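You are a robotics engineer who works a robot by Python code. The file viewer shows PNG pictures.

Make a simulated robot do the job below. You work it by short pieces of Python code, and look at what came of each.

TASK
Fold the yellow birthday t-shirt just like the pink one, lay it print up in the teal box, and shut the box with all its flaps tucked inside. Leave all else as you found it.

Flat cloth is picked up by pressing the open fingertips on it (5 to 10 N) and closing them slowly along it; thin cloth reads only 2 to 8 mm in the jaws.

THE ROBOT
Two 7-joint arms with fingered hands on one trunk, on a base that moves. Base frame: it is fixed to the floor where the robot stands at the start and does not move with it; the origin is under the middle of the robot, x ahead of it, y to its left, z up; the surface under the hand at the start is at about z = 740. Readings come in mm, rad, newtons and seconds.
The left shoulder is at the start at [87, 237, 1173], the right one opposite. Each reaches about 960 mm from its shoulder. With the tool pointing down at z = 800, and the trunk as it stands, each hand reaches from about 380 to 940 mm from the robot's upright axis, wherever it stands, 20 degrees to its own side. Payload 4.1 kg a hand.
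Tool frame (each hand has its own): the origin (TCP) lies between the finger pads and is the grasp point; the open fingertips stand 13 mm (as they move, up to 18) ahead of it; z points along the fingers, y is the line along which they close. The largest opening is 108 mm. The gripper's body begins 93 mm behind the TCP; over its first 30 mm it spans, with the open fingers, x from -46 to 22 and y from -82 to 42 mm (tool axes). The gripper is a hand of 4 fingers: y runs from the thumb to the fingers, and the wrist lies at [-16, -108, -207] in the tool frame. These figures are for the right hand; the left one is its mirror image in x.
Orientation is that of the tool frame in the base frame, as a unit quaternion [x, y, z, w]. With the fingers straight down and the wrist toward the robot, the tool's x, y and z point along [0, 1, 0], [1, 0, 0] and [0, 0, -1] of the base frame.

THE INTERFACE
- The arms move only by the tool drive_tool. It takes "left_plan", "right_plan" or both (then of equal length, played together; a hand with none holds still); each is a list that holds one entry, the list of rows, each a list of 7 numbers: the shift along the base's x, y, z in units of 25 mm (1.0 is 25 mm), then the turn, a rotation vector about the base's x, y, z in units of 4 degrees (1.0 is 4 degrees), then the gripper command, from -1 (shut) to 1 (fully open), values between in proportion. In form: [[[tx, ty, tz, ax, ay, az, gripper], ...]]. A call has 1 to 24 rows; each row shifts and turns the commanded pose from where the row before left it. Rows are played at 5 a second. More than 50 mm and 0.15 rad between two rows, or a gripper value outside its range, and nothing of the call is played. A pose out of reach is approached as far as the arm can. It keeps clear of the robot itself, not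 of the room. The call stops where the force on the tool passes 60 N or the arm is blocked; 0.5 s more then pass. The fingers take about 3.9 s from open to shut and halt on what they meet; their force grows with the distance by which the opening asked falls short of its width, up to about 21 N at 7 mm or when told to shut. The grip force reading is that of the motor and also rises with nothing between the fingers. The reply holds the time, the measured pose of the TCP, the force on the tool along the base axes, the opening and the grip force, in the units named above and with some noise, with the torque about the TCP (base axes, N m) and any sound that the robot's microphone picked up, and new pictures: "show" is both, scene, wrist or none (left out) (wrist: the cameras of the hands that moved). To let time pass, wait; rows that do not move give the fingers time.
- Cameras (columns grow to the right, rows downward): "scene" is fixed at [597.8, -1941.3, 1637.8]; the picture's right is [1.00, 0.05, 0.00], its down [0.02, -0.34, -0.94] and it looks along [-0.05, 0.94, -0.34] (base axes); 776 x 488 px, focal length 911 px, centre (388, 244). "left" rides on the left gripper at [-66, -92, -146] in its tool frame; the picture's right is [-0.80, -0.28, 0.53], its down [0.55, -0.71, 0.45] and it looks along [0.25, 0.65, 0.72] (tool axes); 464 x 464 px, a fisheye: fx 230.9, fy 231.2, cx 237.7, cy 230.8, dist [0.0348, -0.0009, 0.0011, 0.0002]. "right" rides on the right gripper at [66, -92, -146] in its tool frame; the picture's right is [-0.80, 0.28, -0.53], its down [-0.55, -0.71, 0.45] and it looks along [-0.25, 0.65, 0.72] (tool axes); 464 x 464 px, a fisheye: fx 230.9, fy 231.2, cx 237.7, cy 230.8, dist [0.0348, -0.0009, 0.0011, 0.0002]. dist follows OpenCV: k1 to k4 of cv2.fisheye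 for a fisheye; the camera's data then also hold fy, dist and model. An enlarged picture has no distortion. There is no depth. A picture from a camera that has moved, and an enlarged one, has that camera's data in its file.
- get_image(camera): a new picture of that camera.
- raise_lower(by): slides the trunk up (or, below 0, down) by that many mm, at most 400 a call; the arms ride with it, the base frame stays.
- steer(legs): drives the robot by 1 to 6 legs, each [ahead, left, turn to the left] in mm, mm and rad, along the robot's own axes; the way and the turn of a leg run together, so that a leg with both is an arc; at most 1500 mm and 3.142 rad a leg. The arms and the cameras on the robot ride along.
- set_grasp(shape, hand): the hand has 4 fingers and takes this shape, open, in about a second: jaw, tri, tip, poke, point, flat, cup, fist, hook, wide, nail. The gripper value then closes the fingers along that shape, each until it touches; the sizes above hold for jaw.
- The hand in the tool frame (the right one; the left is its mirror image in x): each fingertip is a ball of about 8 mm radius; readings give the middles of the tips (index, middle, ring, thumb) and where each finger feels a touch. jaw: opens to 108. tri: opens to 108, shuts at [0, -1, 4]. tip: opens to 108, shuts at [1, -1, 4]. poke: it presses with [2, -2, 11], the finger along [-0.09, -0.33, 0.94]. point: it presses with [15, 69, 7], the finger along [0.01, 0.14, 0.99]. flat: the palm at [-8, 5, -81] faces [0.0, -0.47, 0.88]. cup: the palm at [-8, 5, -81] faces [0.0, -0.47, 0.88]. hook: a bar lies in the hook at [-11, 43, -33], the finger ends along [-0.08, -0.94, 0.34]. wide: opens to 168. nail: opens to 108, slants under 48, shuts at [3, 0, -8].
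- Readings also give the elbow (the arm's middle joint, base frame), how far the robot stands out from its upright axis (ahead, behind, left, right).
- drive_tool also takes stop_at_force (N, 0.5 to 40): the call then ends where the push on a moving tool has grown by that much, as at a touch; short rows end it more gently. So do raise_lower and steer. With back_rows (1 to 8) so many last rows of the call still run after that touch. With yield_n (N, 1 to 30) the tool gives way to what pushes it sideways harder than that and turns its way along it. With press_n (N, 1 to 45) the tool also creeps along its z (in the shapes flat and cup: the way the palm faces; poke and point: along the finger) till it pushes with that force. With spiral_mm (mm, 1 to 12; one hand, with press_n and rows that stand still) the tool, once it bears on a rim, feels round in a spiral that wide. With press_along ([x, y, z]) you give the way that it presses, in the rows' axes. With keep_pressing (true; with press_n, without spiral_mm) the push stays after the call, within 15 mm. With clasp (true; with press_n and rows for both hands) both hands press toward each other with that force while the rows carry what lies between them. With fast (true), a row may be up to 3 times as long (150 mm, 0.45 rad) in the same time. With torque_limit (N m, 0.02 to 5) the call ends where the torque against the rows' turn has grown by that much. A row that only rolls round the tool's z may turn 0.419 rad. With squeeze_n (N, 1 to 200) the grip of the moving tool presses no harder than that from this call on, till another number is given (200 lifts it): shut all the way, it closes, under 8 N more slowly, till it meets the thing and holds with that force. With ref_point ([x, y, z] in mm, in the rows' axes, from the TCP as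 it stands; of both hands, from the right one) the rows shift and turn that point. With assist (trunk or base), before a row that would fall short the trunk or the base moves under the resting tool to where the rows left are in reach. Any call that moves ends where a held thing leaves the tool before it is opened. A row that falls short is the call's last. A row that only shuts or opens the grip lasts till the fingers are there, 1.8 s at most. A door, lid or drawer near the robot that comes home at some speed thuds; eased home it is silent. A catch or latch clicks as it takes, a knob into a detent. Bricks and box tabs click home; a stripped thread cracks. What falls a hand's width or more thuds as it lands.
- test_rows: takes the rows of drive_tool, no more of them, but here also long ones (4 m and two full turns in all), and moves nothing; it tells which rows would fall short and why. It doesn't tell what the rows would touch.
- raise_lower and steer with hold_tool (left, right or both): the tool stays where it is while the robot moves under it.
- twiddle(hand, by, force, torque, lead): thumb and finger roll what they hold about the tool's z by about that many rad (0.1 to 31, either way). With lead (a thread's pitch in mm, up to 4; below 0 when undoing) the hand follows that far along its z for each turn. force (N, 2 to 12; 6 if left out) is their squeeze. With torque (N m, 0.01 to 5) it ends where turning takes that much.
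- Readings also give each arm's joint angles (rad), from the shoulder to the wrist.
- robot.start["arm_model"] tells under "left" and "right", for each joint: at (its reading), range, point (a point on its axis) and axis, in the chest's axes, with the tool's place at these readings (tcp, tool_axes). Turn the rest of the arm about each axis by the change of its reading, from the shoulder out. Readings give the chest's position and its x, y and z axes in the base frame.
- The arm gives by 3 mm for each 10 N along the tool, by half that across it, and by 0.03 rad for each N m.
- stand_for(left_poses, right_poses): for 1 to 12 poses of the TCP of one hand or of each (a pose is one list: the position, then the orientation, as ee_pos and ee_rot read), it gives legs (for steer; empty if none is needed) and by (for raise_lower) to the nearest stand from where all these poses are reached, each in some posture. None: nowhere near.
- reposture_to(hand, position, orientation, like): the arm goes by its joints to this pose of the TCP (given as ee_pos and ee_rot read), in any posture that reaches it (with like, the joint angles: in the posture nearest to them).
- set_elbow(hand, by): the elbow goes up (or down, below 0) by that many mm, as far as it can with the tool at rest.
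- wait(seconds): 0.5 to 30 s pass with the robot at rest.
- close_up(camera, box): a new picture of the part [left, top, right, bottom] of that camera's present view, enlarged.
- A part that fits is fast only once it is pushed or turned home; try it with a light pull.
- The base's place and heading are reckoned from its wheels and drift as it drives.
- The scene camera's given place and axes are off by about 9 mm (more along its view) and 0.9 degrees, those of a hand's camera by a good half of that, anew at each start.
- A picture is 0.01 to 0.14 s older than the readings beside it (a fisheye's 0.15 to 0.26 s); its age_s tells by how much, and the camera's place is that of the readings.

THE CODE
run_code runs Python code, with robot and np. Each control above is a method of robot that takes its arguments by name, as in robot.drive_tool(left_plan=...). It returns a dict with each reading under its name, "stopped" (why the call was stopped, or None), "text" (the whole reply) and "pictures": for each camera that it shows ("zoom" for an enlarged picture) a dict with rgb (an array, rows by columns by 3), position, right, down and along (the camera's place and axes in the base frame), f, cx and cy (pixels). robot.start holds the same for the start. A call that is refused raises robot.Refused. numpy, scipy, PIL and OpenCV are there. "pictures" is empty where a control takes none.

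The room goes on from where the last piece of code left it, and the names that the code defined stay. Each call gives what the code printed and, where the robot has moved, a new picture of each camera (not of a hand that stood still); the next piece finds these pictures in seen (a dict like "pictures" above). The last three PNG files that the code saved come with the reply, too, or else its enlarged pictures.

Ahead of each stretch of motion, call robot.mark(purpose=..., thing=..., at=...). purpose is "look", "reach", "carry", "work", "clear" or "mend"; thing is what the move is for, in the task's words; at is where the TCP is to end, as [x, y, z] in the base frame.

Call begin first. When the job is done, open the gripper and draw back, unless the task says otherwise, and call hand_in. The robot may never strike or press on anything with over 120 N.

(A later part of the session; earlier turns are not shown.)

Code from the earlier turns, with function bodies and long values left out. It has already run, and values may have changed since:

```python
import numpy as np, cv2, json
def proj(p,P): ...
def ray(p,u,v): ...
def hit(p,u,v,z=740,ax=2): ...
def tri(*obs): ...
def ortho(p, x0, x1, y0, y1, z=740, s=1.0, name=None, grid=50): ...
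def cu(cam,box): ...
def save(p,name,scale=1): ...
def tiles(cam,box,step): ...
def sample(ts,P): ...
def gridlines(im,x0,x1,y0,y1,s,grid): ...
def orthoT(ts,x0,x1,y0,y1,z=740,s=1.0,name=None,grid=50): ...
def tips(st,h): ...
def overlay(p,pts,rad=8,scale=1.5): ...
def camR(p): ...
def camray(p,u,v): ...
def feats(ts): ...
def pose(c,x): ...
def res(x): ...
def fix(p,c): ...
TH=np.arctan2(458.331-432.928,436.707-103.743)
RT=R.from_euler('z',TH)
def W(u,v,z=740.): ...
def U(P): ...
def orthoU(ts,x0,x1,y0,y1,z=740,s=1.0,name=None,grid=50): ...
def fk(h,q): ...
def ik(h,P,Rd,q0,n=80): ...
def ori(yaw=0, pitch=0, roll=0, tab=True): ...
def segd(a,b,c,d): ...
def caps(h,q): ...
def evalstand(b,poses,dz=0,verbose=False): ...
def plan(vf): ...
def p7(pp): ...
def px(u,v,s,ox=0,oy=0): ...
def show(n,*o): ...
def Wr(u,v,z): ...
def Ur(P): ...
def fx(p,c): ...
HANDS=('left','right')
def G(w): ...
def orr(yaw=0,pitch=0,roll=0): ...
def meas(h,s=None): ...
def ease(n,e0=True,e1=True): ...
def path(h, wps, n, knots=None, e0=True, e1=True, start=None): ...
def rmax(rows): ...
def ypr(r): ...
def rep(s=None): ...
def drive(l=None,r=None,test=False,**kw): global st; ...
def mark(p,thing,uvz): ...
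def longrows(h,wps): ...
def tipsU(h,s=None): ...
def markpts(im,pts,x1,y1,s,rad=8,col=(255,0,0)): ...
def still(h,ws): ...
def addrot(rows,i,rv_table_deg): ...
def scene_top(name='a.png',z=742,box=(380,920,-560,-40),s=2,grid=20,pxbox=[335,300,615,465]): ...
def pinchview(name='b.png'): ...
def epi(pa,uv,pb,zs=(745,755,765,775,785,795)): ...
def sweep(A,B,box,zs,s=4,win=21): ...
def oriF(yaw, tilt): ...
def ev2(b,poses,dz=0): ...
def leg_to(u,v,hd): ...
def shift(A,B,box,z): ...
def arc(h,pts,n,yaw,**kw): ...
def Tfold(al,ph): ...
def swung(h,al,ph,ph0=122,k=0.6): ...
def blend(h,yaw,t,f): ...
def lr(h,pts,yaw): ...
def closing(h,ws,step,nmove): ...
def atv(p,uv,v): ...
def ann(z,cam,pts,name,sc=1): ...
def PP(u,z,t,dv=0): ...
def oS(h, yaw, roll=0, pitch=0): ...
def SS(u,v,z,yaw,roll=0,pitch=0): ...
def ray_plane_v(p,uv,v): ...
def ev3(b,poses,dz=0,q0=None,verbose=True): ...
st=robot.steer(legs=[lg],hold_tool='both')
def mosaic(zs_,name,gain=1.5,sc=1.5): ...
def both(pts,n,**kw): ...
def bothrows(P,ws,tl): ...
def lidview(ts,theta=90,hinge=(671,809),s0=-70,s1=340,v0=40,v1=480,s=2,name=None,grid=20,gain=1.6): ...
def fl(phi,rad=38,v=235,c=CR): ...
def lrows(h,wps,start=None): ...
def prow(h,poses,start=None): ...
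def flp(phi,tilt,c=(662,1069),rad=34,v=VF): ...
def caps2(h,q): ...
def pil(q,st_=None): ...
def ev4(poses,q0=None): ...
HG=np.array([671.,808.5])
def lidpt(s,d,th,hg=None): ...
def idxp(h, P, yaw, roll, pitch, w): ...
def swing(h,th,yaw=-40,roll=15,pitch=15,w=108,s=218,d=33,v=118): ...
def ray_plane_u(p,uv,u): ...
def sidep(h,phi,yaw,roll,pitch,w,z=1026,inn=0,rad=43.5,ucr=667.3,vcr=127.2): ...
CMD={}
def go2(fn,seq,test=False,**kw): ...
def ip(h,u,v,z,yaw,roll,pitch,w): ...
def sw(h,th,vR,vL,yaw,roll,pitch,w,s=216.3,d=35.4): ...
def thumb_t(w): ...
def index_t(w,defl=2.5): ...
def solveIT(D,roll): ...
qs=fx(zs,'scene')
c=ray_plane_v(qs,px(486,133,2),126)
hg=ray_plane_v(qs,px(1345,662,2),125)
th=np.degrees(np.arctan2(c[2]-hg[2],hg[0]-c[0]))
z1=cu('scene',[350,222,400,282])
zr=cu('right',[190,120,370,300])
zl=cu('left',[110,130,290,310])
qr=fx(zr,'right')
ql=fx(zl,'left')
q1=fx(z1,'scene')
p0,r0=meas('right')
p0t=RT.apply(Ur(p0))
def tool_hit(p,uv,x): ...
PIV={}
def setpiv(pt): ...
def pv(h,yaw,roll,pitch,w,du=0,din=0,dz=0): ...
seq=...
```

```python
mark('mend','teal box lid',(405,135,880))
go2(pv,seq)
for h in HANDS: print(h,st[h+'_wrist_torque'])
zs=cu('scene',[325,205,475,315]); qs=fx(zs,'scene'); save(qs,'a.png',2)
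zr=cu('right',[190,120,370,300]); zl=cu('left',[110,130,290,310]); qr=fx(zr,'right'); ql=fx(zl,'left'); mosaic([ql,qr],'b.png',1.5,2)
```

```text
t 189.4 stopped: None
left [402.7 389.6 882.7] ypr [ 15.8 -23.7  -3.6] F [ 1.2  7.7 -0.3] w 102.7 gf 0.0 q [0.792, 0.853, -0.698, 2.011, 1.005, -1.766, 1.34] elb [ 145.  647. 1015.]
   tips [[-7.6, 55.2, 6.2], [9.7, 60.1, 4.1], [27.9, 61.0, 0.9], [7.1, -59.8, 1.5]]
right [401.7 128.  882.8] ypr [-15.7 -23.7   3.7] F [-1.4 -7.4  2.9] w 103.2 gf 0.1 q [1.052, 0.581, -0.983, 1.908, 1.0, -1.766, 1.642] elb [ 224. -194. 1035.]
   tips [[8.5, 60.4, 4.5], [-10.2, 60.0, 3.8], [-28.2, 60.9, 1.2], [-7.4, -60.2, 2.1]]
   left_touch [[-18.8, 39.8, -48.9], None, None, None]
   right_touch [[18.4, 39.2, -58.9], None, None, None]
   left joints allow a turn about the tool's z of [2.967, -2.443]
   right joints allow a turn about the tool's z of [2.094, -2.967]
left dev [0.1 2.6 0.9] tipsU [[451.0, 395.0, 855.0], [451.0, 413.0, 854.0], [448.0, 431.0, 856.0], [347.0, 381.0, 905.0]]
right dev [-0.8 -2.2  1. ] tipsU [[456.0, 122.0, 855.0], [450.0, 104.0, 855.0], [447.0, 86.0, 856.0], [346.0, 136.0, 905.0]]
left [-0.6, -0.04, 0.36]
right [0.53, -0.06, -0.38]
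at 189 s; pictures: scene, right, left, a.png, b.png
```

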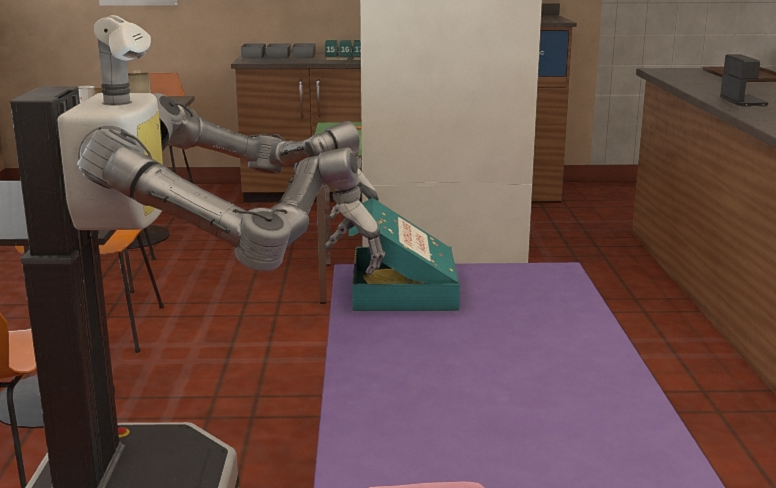

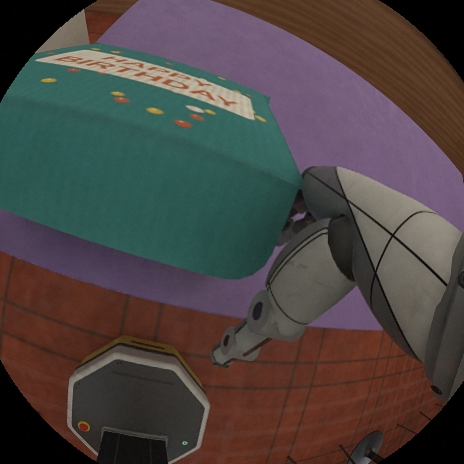

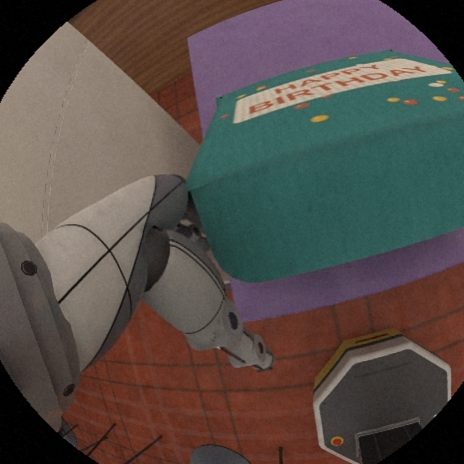

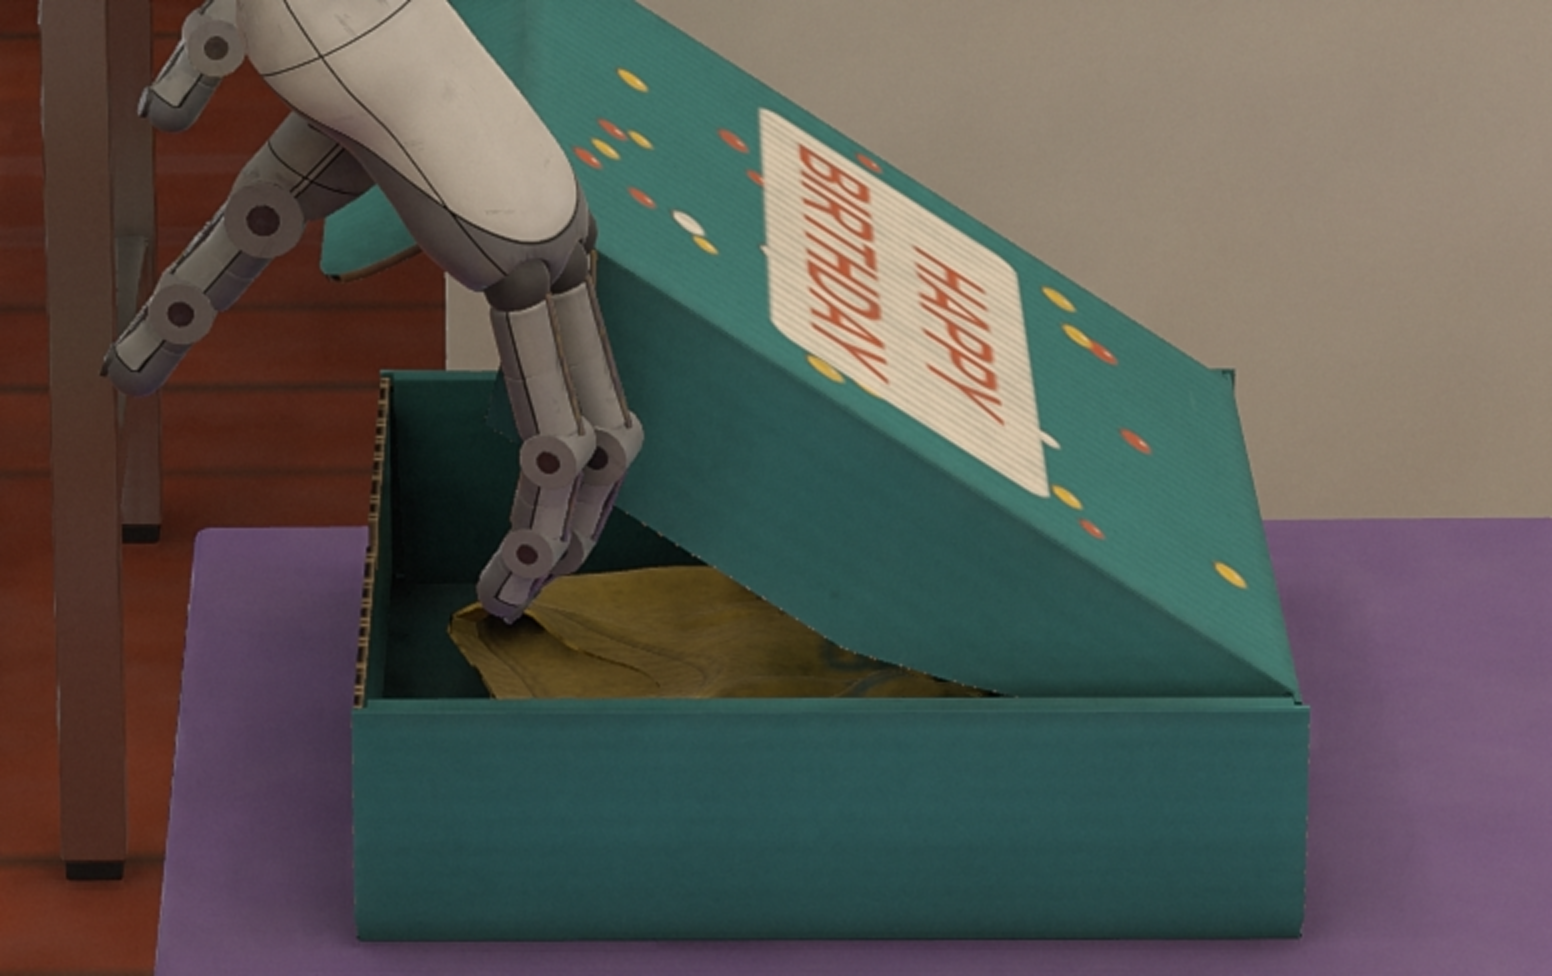

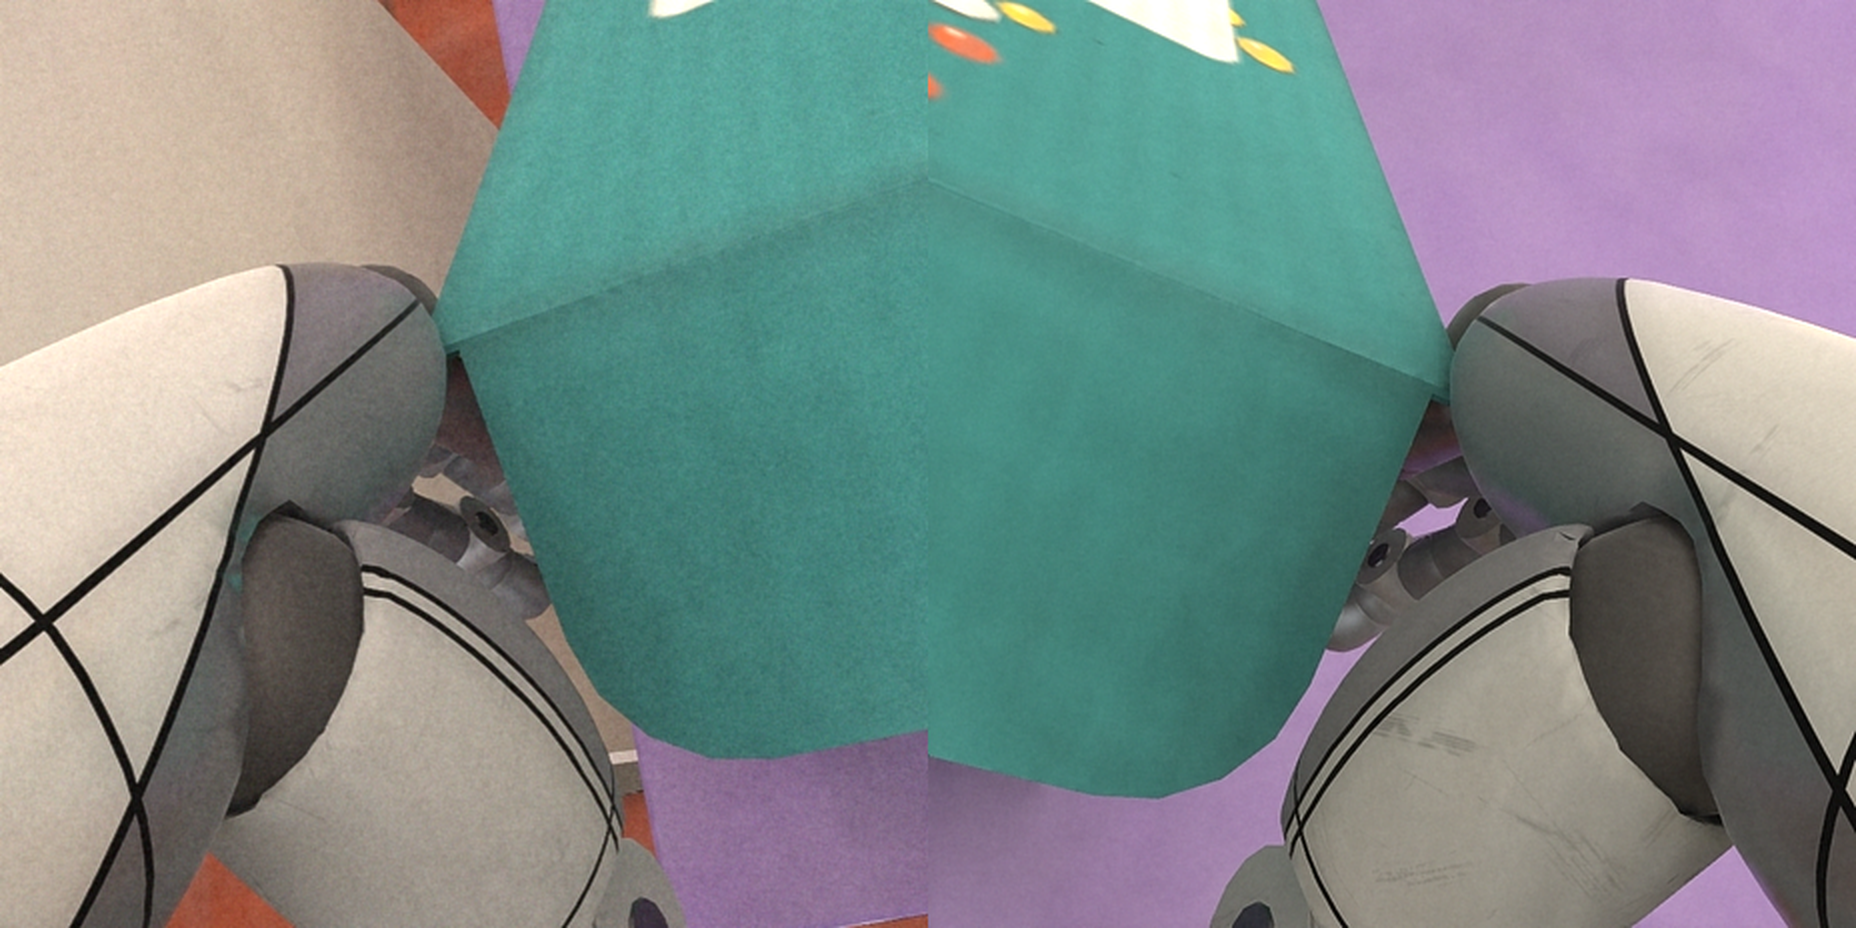

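```python
hg=ray_plane_v(qs,px(1294,692,2),125); e_=ray_plane_v(qs,px(600,252,2),125); print(hg,e_,np.degrees(np.arctan2(e_[2]-hg[2],hg[0]-e_[0])),ray_plane_v(qs,px(358,939,2),113))
cR=U(hit(qr,*px(1448,402,2,928),951.8)); cL=U(hit(ql,*px(447,353,2),951.8)); print(cR,cL)
HG[:]=[669.3,808]
TH0=33.5
for h,c in (('right',(451.5,124,952)),('left',(452.6,394.2,952))):
    p,r_=meas(h); t=r_.inv().apply(Wr(*c)-p); PIV[h]=(t,Ur(CMD[h][0]+CMD[h][1].apply(t))); print(h,PIV[h])
def cl(h,th,yaw,rollR,rollL,pitch,w,din=0,dz=0):
    a=lidpt(260.6,0,th); b=lidpt(260.6,0,TH0)
    return pv(h,yaw,rollR if h=='right' else rollL,pitch,w,a[0]-b[0],din,a[1]-b[1]+dz)
seq=[(33.3,-14,8,8,-22,105,0.7),(32.7,-14,6,6,-22,105,1.3),(31.7,-14,3.5,3,-22,105,1.5),(30.3,-14,0.5,-1,-22,105,1.5),(28.6,-14,-3,-5.5,-22,105,1.5),(26.8,-14,-6.5,-10,-22,105,1.5),(25,-14,-10,-14.5,-22,105,1.5),(23.3,-14,-13,-19,-22,105,1.5),(21.8,-14,-15.5,-23,-22,105,1.5),(20.7,-14,-17,-26.5,-22,105,1.5),(20,-14,-18,-29,-22,105,1.5),(19.8,-14,-18,-30,-22,105,1.5)]
for s in seq[::2]+seq[-1:]:
    P,o,_=cl('right',*s); print(s[0],[np.round(np.array(P)+RT.inv().apply(o.apply(x))).tolist() for x in ([11,67,-43],[8.6,61,4],[66,-92,-146],[-7.4,-60,2])])
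go2(cl,seq,test=True)
```

```text
[669.299 125.    807.472] [475.228 125.    939.155] 34.158033557521534 [406.257 113.    740.511]
[453.132 126.246 951.8  ] [457.458 389.845 951.8  ]
right (array([ 14.971,  16.965, -82.265]), array([452.178, 127.571, 951.113]))
left (array([-14.457,  17.312, -82.515]), array([452.433, 390.244, 951.178]))
33.3 [[480.0, 118.0, 894.0], [457.0, 124.0, 854.0], [393.0, 195.0, 1054.0], [346.0, 137.0, 903.0]]
31.7 [[477.0, 116.0, 889.0], [453.0, 118.0, 848.0], [387.0, 201.0, 1042.0], [342.0, 131.0, 896.0]]
28.6 [[470.0, 111.0, 879.0], [447.0, 108.0, 838.0], [376.0, 208.0, 1022.0], [335.0, 122.0, 884.0]]
25 [[464.0, 107.0, 866.0], [441.0, 98.0, 826.0], [365.0, 215.0, 998.0], [328.0, 111.0, 871.0]]
21.8 [[459.0, 103.0, 855.0], [436.0, 90.0, 816.0], [356.0, 219.0, 977.0], [323.0, 104.0, 860.0]]
20 [[457.0, 102.0, 849.0], [434.0, 86.0, 810.0], [352.0, 221.0, 966.0], [321.0, 100.0, 853.0]]
19.8 [[456.0, 102.0, 848.0], [434.0, 86.0, 809.0], [352.0, 221.0, 965.0], [320.0, 100.0, 852.0]]
[(np.float64(9.2), np.float64(0.079)), (np.float64(8.7), np.float64(0.061))]
every row is in reach
left fingertips at the last pose, as now bent (base frame): [[394.0, 480.0, 819.0], [398.0, 496.0, 829.0], [398.0, 509.0, 841.0], [287.0, 459.0, 859.0]]
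right fingertips at the last pose, as now bent (base frame): [[423.0, 121.0, 810.0], [422.0, 104.0, 817.0], [423.0, 88.0, 826.0], [309.0, 126.0, 854.0]]
at 189 s; pictures: scene
```

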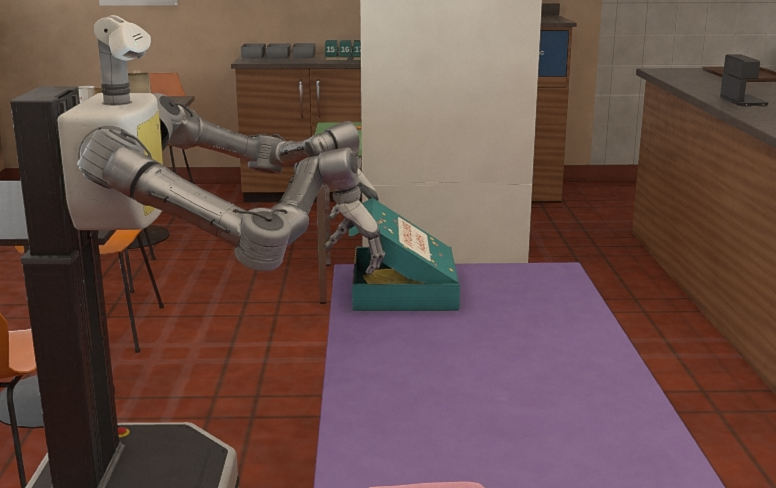

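```python
setpiv((16.5,23,-83)); TH0=34.3
seq=[(34.1,-14,8,8,-22,105,0.7),(33.4,-14,6,6,-22,105,1.3),(32.2,-14,3.5,3,-22,105,1.7),(30.7,-14,0.5,-1,-22,105,1.8),(29.2,-14,-2.5,-4.5,-22,105,1.8),(28.1,-14,-4.5,-7,-22,105,1.8),(27.6,-14,-5.5,-8,-22,105,1.8)]
mark('work','teal box lid',(385,110,835))
go2(cl,seq)
for h in HANDS: print(h,st[h+'_wrist_torque'])
zs=cu('scene',[325,205,475,315]); qs=fx(zs,'scene'); save(qs,'a.png',2)
zr=cu('right',[190,120,370,300]); zl=cu('left',[110,130,290,310]); qr=fx(zr,'right'); ql=fx(zl,'left'); mosaic([ql,qr],'b.png',1.5,2)
```

```text
t 191.3 stopped: None
left [387.8 411.7 859.3] ypr [ 15.2 -19.7  12.3] F [1.  9.1 0.5] w 102.1 gf 0.0 q [0.92, 0.922, -0.997, 2.047, 0.934, -1.784, 1.339] elb [ 162.  653. 1056.]
   tips [[-8.9, 63.2, 2.6], [9.7, 60.1, 4.1], [27.9, 61.0, 0.9], [7.1, -59.8, 1.5]]
right [387.5 108.3 858.4] ypr [-15.4 -20.5 -10. ] F [ 0.1 -5.2  2.8] w 103.5 gf 0.0 q [1.197, 0.609, -1.244, 1.909, 1.044, -1.765, 1.656] elb [ 243. -188. 1083.]
   tips [[8.8, 55.8, 5.1], [-10.2, 60.0, 3.8], [-28.2, 60.9, 1.2], [-7.4, -60.2, 2.1]]
   left_touch [[-18.9, 30.9, -79.9], None, None, None]
   right_touch [[18.3, 31.2, -77.8], None, None, None]
   left joints allow a turn about the tool's z of [3.84, -1.047]
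   right joints allow a turn about the tool's z of [2.094, -2.967]
left dev [-0.1  1.9  1. ] tipsU [[446.0, 419.0, 834.0], [439.0, 436.0, 837.0], [438.0, 454.0, 844.0], [332.0, 404.0, 879.0]]
right dev [-0.1 -2.6  0.9] tipsU [[438.0, 102.0, 833.0], [438.0, 83.0, 836.0], [436.0, 66.0, 841.0], [331.0, 116.0, 879.0]]
left [-0.67, -0.12, 0.47]
right [-0.07, 0.06, -0.42]
at 191 s; pictures: scene, right, left, a.png, b.png
```

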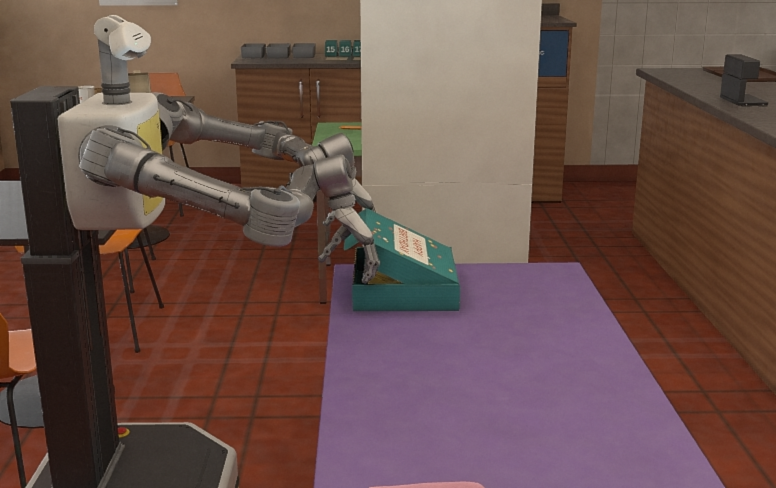

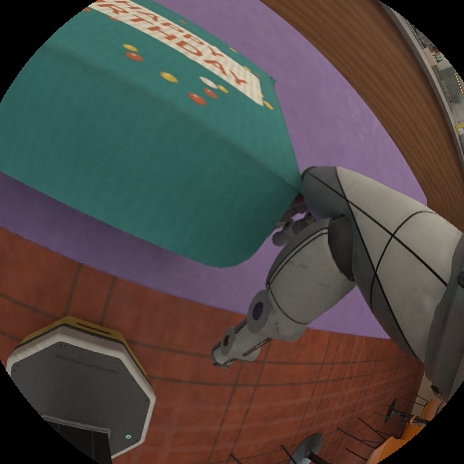

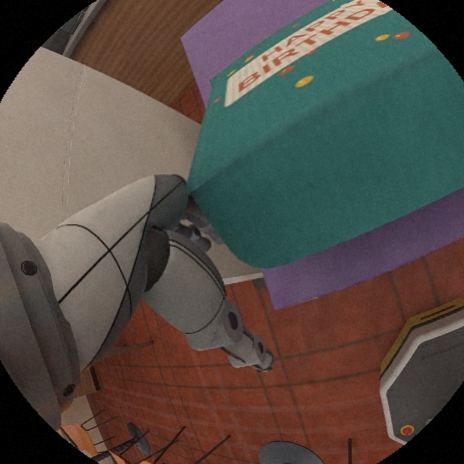

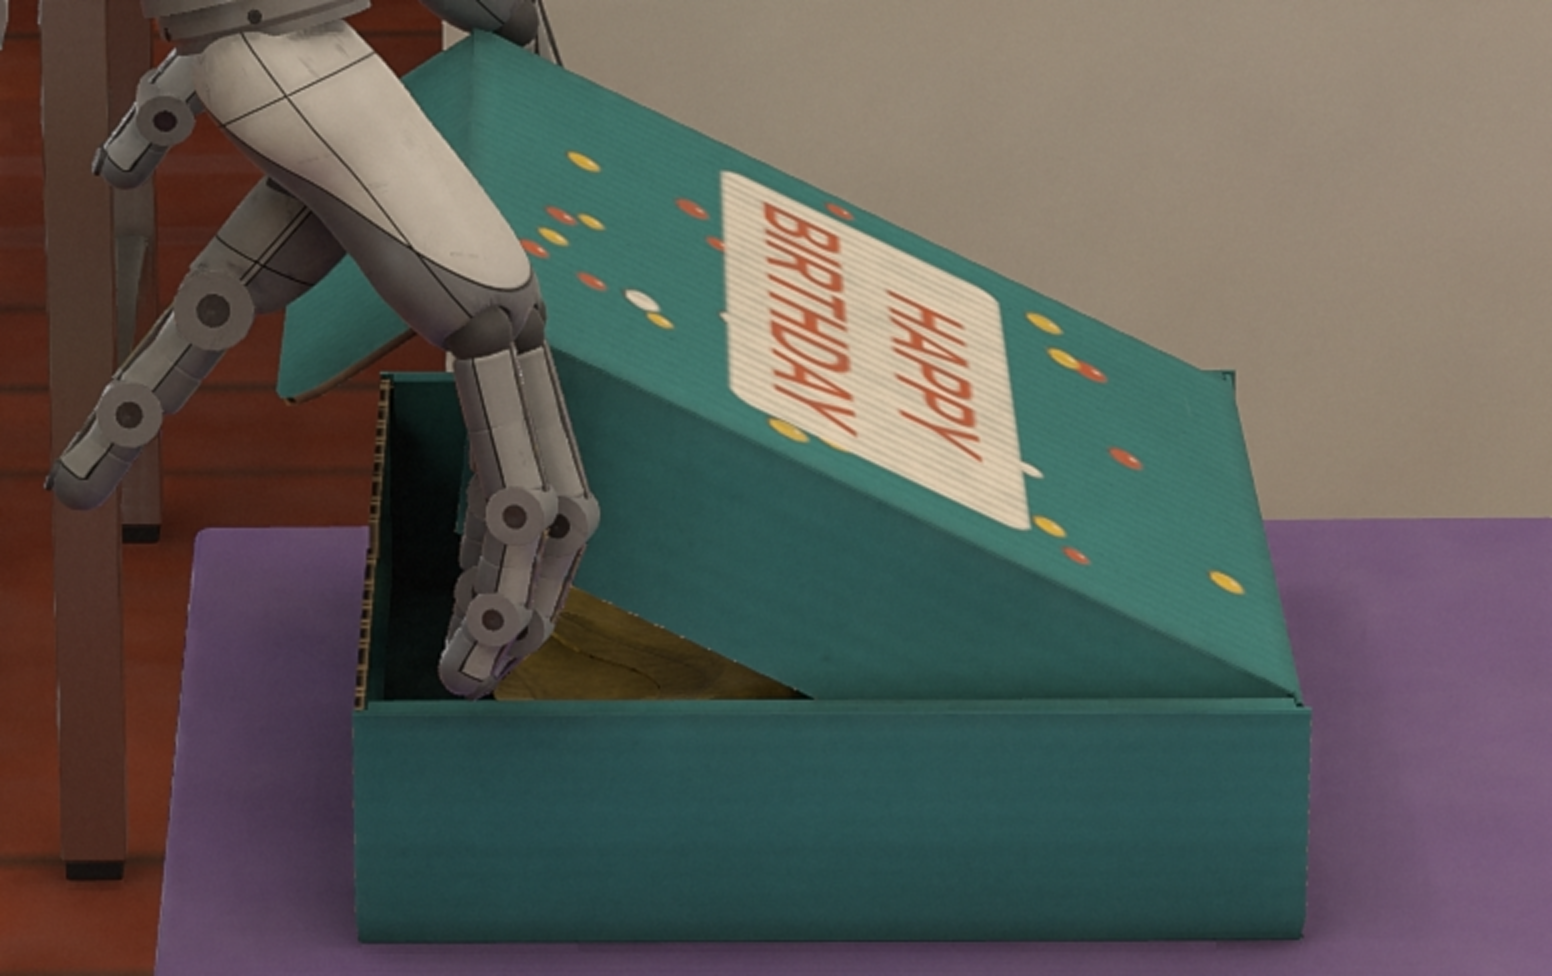

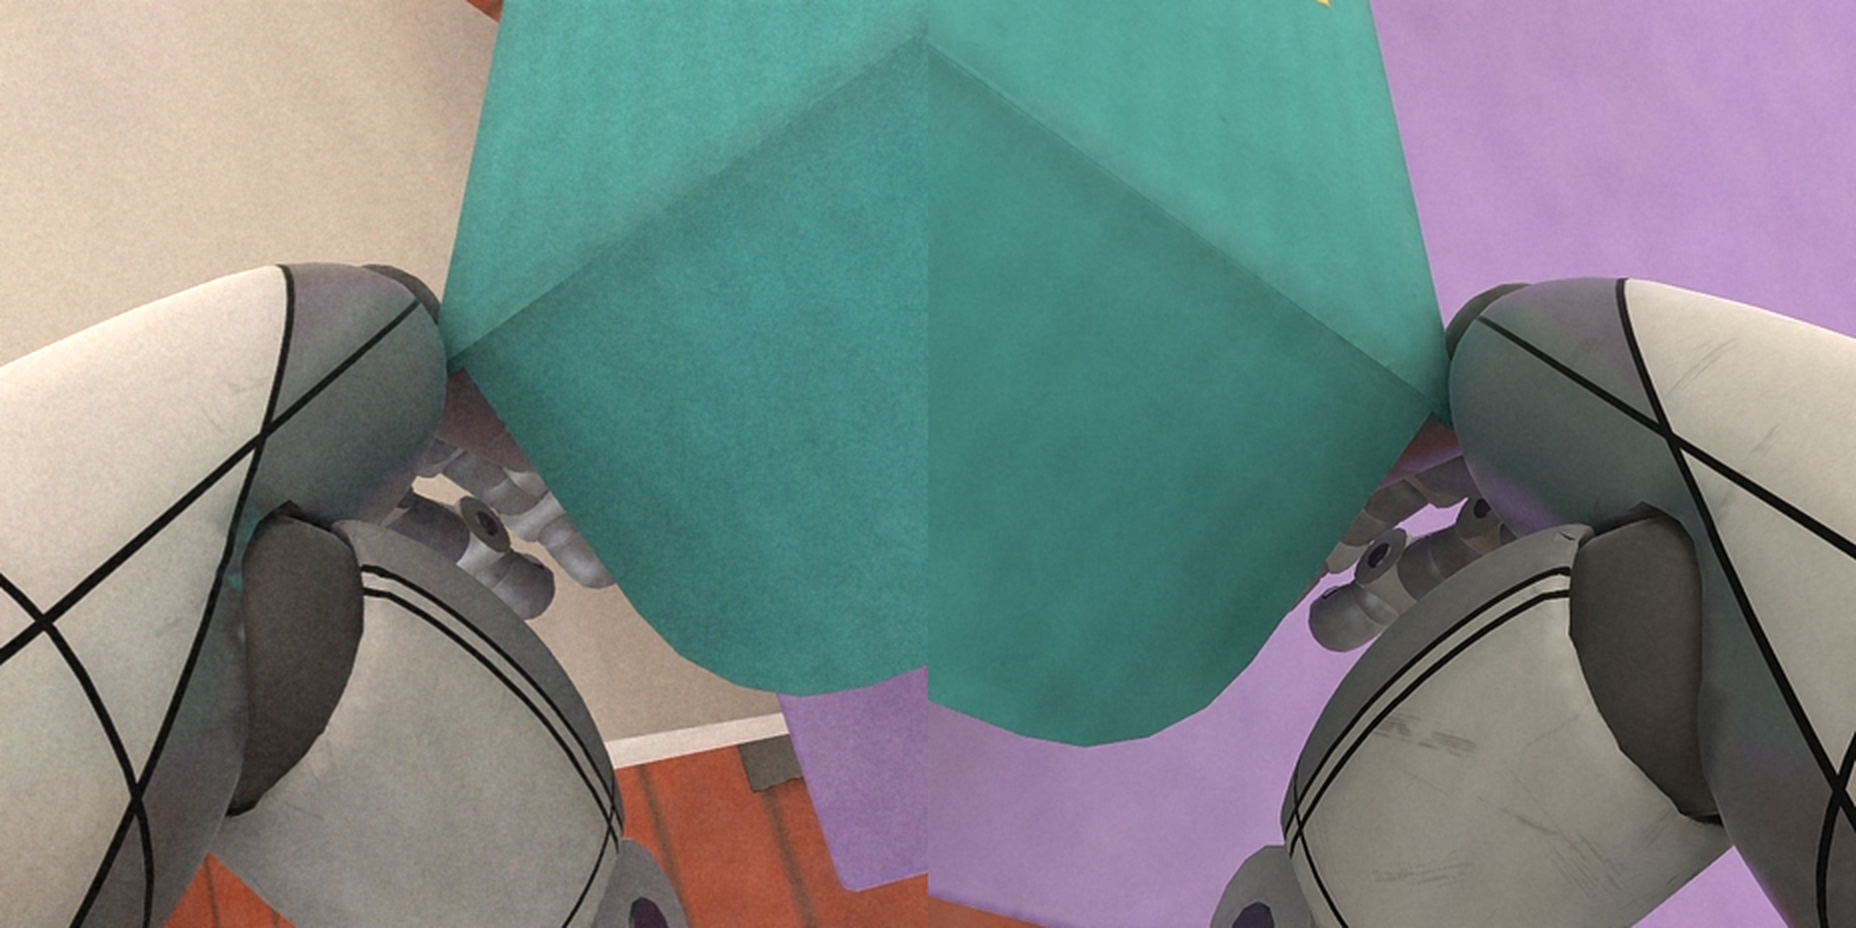

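```python
hg=ray_plane_v(qs,px(1294,692,2),125); e_=ray_plane_v(qs,px(560,354,2),125); TH0=np.degrees(np.arctan2(e_[2]-hg[2],hg[0]-e_[0])); print(hg,e_,TH0)
setpiv((18.5,31,-79)); print(PIV)
SR=np.hypot(*(PIV['right'][1][[0,2]]-HG)); A0=np.degrees(np.arctan2(PIV['right'][1][2]-HG[1],HG[0]-PIV['right'][1][0])); print(SR,A0)
def cl(h,th,yaw,rollR,rollL,pitch,w,din=0,dz=0):
    a=lidpt(SR,0,A0+th-TH0); b=lidpt(SR,0,A0)
    return pv(h,yaw,rollR if h=='right' else rollL,pitch,w,a[0]-b[0],din,a[1]-b[1]+dz)
e=ease(9); seq=[(TH0+(19.5-TH0)*f,-14+2*f,-5.5-8*f,-8-25*f,-22+2*f,105,0.3*f) for f in e]
go2(cl,seq,test=True); go2(cl,seq)
for h in HANDS: print(h,st[h+'_wrist_torque'])
zs=cu('scene',[325,205,475,315]); qs=fx(zs,'scene'); save(qs,'a.png',2)
```

```text
[669.299 125.    807.472] [464.082 125.    909.645] 26.46749655736862
{'left': (array([-18.5,  31. , -79. ]), array([448.722, 388.473, 916.575])), 'right': (array([ 18.5,  31. , -79. ]), array([448.714, 128.901, 916.557]))}
245.85073279958112 26.203113919665313
[(np.float64(5.1), np.float64(0.059)), (np.float64(4.1), np.float64(0.02))]
every row is in reach
left fingertips at the last pose, as now bent (base frame): [[407.0, 481.0, 823.0], [402.0, 496.0, 834.0], [403.0, 509.0, 846.0], [290.0, 463.0, 861.0]]
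right fingertips at the last pose, as now bent (base frame): [[421.0, 130.0, 809.0], [424.0, 111.0, 814.0], [425.0, 95.0, 822.0], [311.0, 130.0, 850.0]]
t 193.6 stopped: None
left [384.2 441.9 845.8] ypr [ 10.9 -13.2  35.5] F [-1.2  3.8  2. ] w 101.8 gf 0.0 q [1.169, 0.92, -1.471, 2.058, 0.812, -1.833, 1.33] elb [ 198.  630. 1115.]
   tips [[-8.5, 52.5, 6.5], [9.7, 60.1, 4.1], [27.9, 61.0, 0.9], [7.1, -59.8, 1.5]]
right [378.6  97.2 831.6] ypr [-13.  -17.3 -17.1] F [ 0.6 -2.7  2.6] w 103.5 gf 0.0 q [1.208, 0.585, -1.358, 1.913, 0.969, -1.791, 1.625] elb [ 245. -178. 1079.]
   tips [[9.0, 55.6, 5.9], [-10.2, 60.0, 3.8], [-28.2, 60.9, 1.2], [-7.4, -60.2, 2.1]]
   left_touch [[-17.7, 30.7, -79.4], None, None, None]
   right_touch [[18.7, 31.6, -76.8], None, None, None]
   left joints allow a turn about the tool's z of [4.014, -0.524]
   right joints allow a turn about the tool's z of [0.873, -2.967]
left dev [-0.4  0.9  1.4] tipsU [[433.0, 448.0, 824.0], [440.0, 463.0, 834.0], [442.0, 477.0, 847.0], [326.0, 438.0, 862.0]]
right dev [-1.1 -2.2  0.5] tipsU [[430.0, 93.0, 807.0], [432.0, 74.0, 813.0], [431.0, 57.0, 820.0], [321.0, 103.0, 850.0]]
left [-0.13, -0.5, 0.12]
right [-0.09, 0.1, -0.25]
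at 194 s; pictures: scene, right, left, a.png
```

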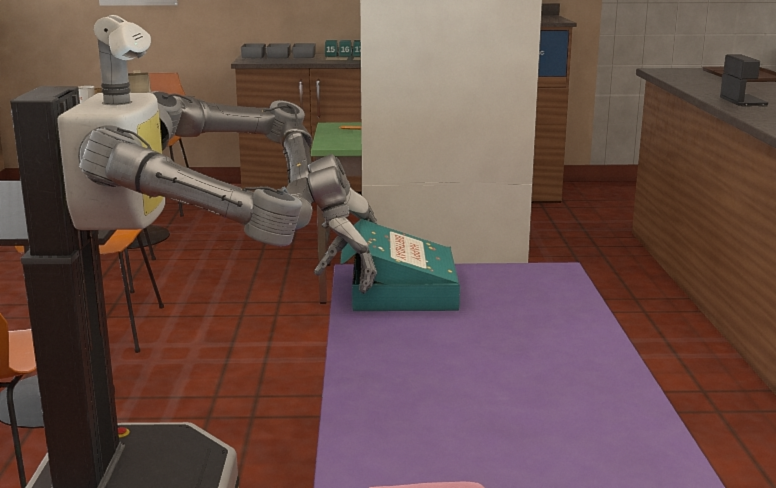

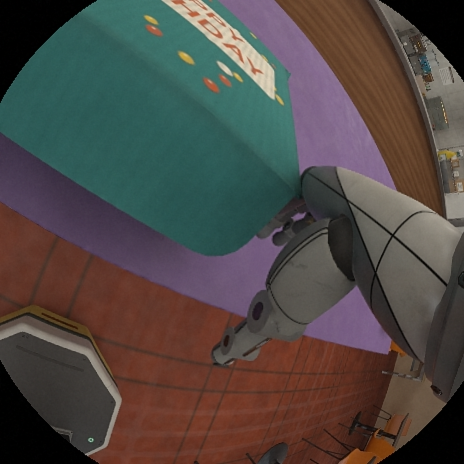

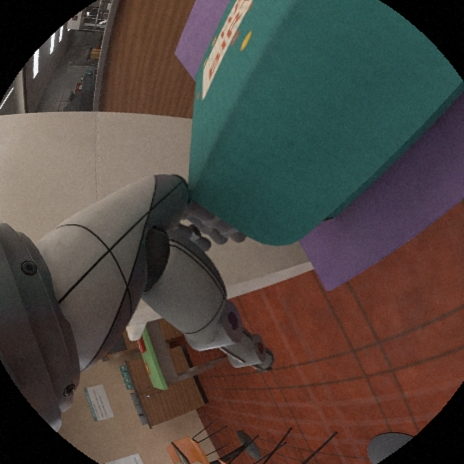

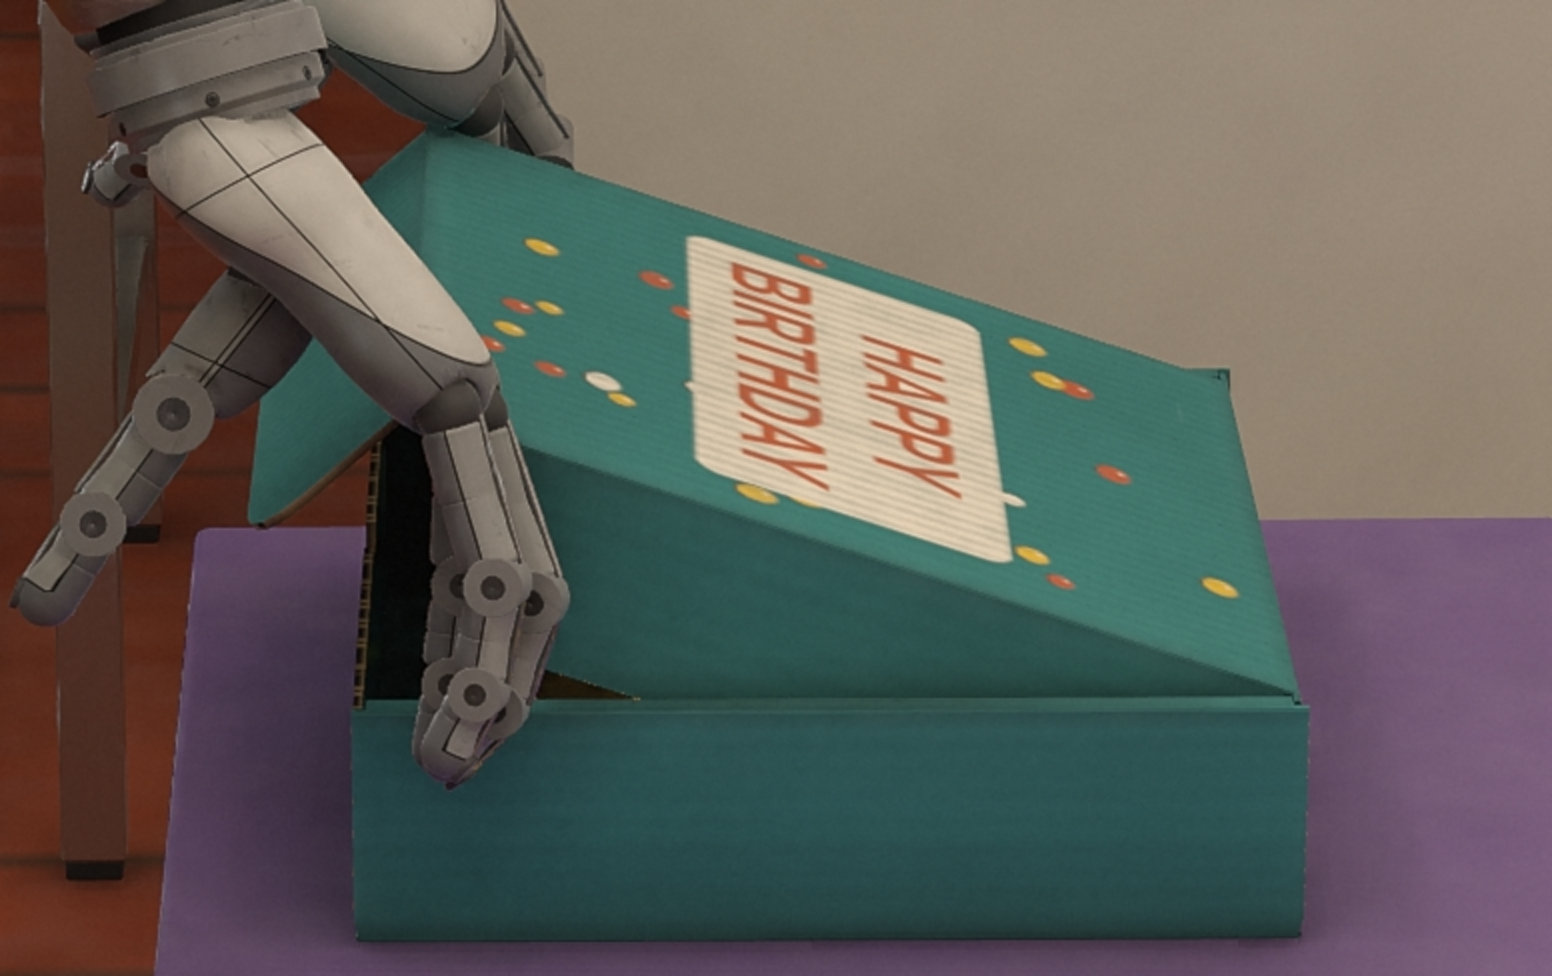

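```python
mark('reach','teal box lid',(626,230,866))
def go1(h,poses,test=False,**kw):
    rows=prow(h,poses,CMD[h])
    s=drive(rows if h=='left' else None,rows if h=='right' else None,test=test,**kw)
    if not test:
        CMD[h]=(Wr(*poses[-1][0]),poses[-1][1]); print(h,'dev',np.round(Ur(meas(h)[0])-Ur(CMD[h][0]),1),'tipsU',np.round(tipsU(h)).tolist())
    return s
P0=Ur(CMD['right'][0]); o=CMD['right'][1]
go1('right',[(tuple(P0+d),o,105) for d in ([0,-2,0],[0,-4.5,0.5],[0,-7,2],[0,-8.5,5])])
zs=cu('scene',[325,205,475,315]); qs=fx(zs,'scene'); save(qs,'a.png',2)
```

```text
t 194.8 stopped: None
left [384.1 440.8 845.6] ypr [ 10.5 -13.2  35.7] F [-1.3  0.4  0.9] w 101.8 gf 0.0 q [1.171, 0.916, -1.475, 2.059, 0.806, -1.834, 1.328] elb [ 199.  629. 1114.]
   tips [[-7.8, 55.0, 4.5], [9.7, 60.1, 4.1], [27.9, 61.0, 0.9], [7.1, -59.8, 1.5]]
right [378.4  91.  836.5] ypr [-12.4 -17.1 -17.4] F [0.1 2.9 1.8] w 104.7 gf 0.1 q [1.232, 0.609, -1.381, 1.932, 0.988, -1.772, 1.627] elb [ 246. -184. 1091.]
   tips [[9.1, 58.8, 5.0], [-10.2, 60.0, 3.8], [-28.2, 60.9, 1.2], [-7.4, -60.2, 2.1]]
   left_touch [[-18.9, 30.3, -79.3], None, None, None]
   right joints allow a turn about the tool's z of [1.047, -2.967]
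right dev [-1.4  0.1  0.4] tipsU [[433.0, 86.0, 812.0], [432.0, 68.0, 818.0], [431.0, 51.0, 826.0], [321.0, 96.0, 854.0]]
at 195 s; pictures: scene, right, a.png
```

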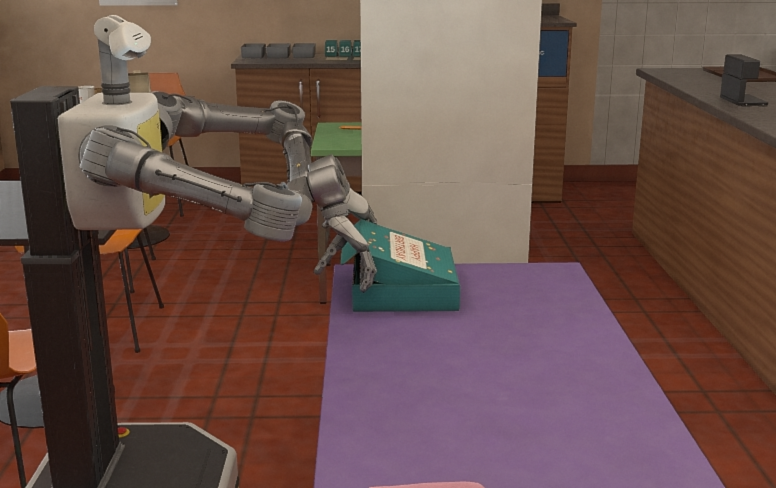

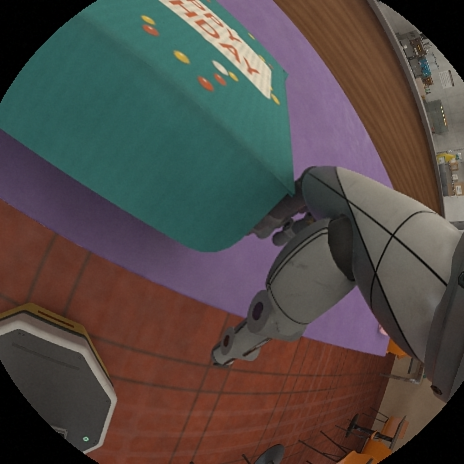

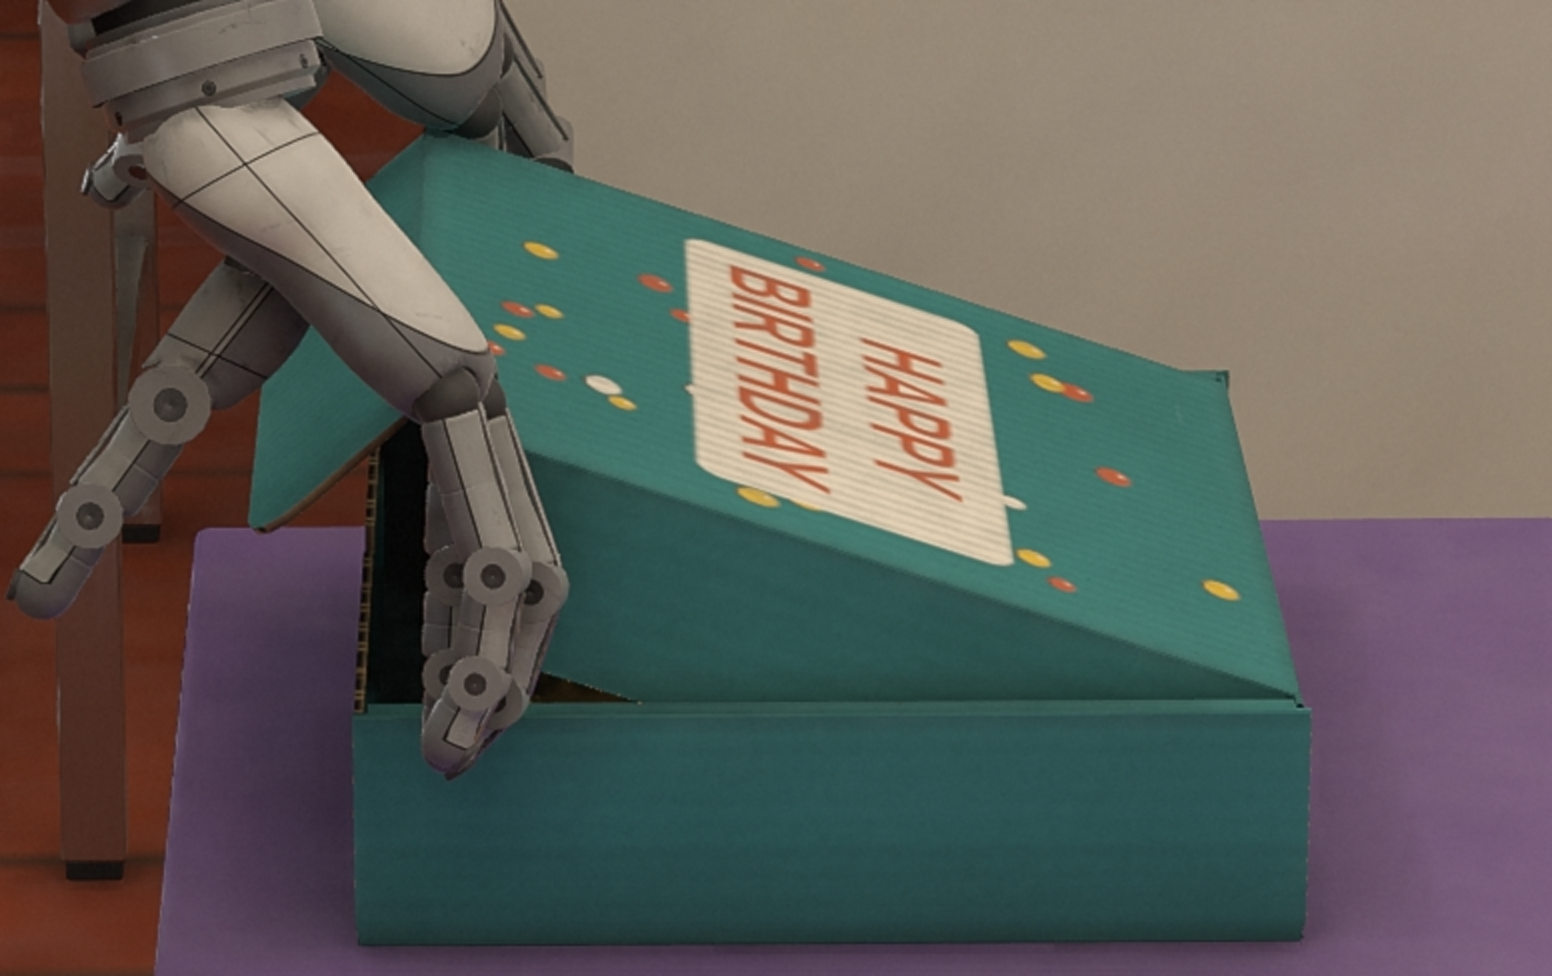

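```python
hg=ray_plane_v(qs,px(1295,695,2),123); e_=ray_plane_v(qs,px(535,457,2),123); TH=np.degrees(np.arctan2(e_[2]-hg[2],hg[0]-e_[0])) if False else TH; thn=np.degrees(np.arctan2(e_[2]-hg[2],hg[0]-e_[0])); print(hg,e_,thn)
TT=np.array([-7.4,-60.2,2.1])
OP=oS('right',12,0,13)
def thp(th,press=0,s=110,v=238):
    u,z=lidpt(s,-9.5+press,th); return (tuple(np.array([u,v,z])-RT.inv().apply(OP.apply(TT))),OP,105)
print(thp(thn,-5)[0],thp(thn,0)[0])
wps=[((381,87,880),oS('right',-9,-10,-17),105),((412,104,928),oS('right',-3,-5,-10),105),((490,165,940),oS('right',6,-1,1),105),((575,228,912),oS('right',11,0,9),105),(tuple(np.array(thp(thn,-18)[0])+[-6,0,0]),OP,105),(thp(thn,-1)[0],OP,105)]
r=path('right',wps,16,start=CMD['right']); drive(None,r,test=True)
ev4([(str(i),(w[0],w[1]),(tuple(Ur(meas('left')[0])),meas('left')[1])) for i,w in enumerate(wps)])
```

```text
[669.388 123.    807.353] [456.98  123.    880.267] 18.94590727818687
(np.float64(625.3707542993324), np.float64(257.75457603265926), np.float64(872.3749650553171)) (np.float64(623.7473775538293), np.float64(257.75457603265926), np.float64(867.645837446322))
[(np.float64(30.6), np.float64(0.079))]
every row is in reach
right fingertips at the last pose, as now bent (base frame): [[654.0, 331.0, 878.0], [660.0, 313.0, 880.0], [665.0, 296.0, 884.0], [546.0, 283.0, 855.0]]
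0 arms 58 pillar 132 | R (0, [1.25, 0.69, -1.32, 2.02, 1.0, -1.74, 1.61]) | L (0, [1.17, 0.91, -1.48, 2.04, 0.81, -1.83, 1.32])
1 arms 66 pillar 132 | R (0, [1.29, 0.73, -1.25, 2.03, 0.95, -1.64, 1.54]) | L (0, [1.17, 0.91, -1.48, 2.04, 0.81, -1.83, 1.32])
2 arms 43 pillar 132 | R (0, [1.31, 0.62, -1.27, 1.82, 0.76, -1.41, 1.4]) | L (0, [1.17, 0.91, -1.48, 2.04, 0.81, -1.83, 1.32])
3 arms 37 pillar 132 | R (0, [1.33, 0.42, -1.34, 1.43, 0.61, -1.15, 1.29]) | L (0, [1.17, 0.91, -1.48, 2.04, 0.81, -1.83, 1.32])
4 arms 38 pillar 132 | R (0, [1.33, 0.27, -1.38, 1.13, 0.55, -0.97, 1.25]) | L (0, [1.17, 0.91, -1.48, 2.04, 0.81, -1.83, 1.32])
5 arms 43 pillar 132 | R (0, [1.31, 0.25, -1.39, 1.1, 0.53, -0.95, 1.26]) | L (0, [1.17, 0.91, -1.48, 2.04, 0.81, -1.83, 1.32])
at 195 s; pictures: scene
```

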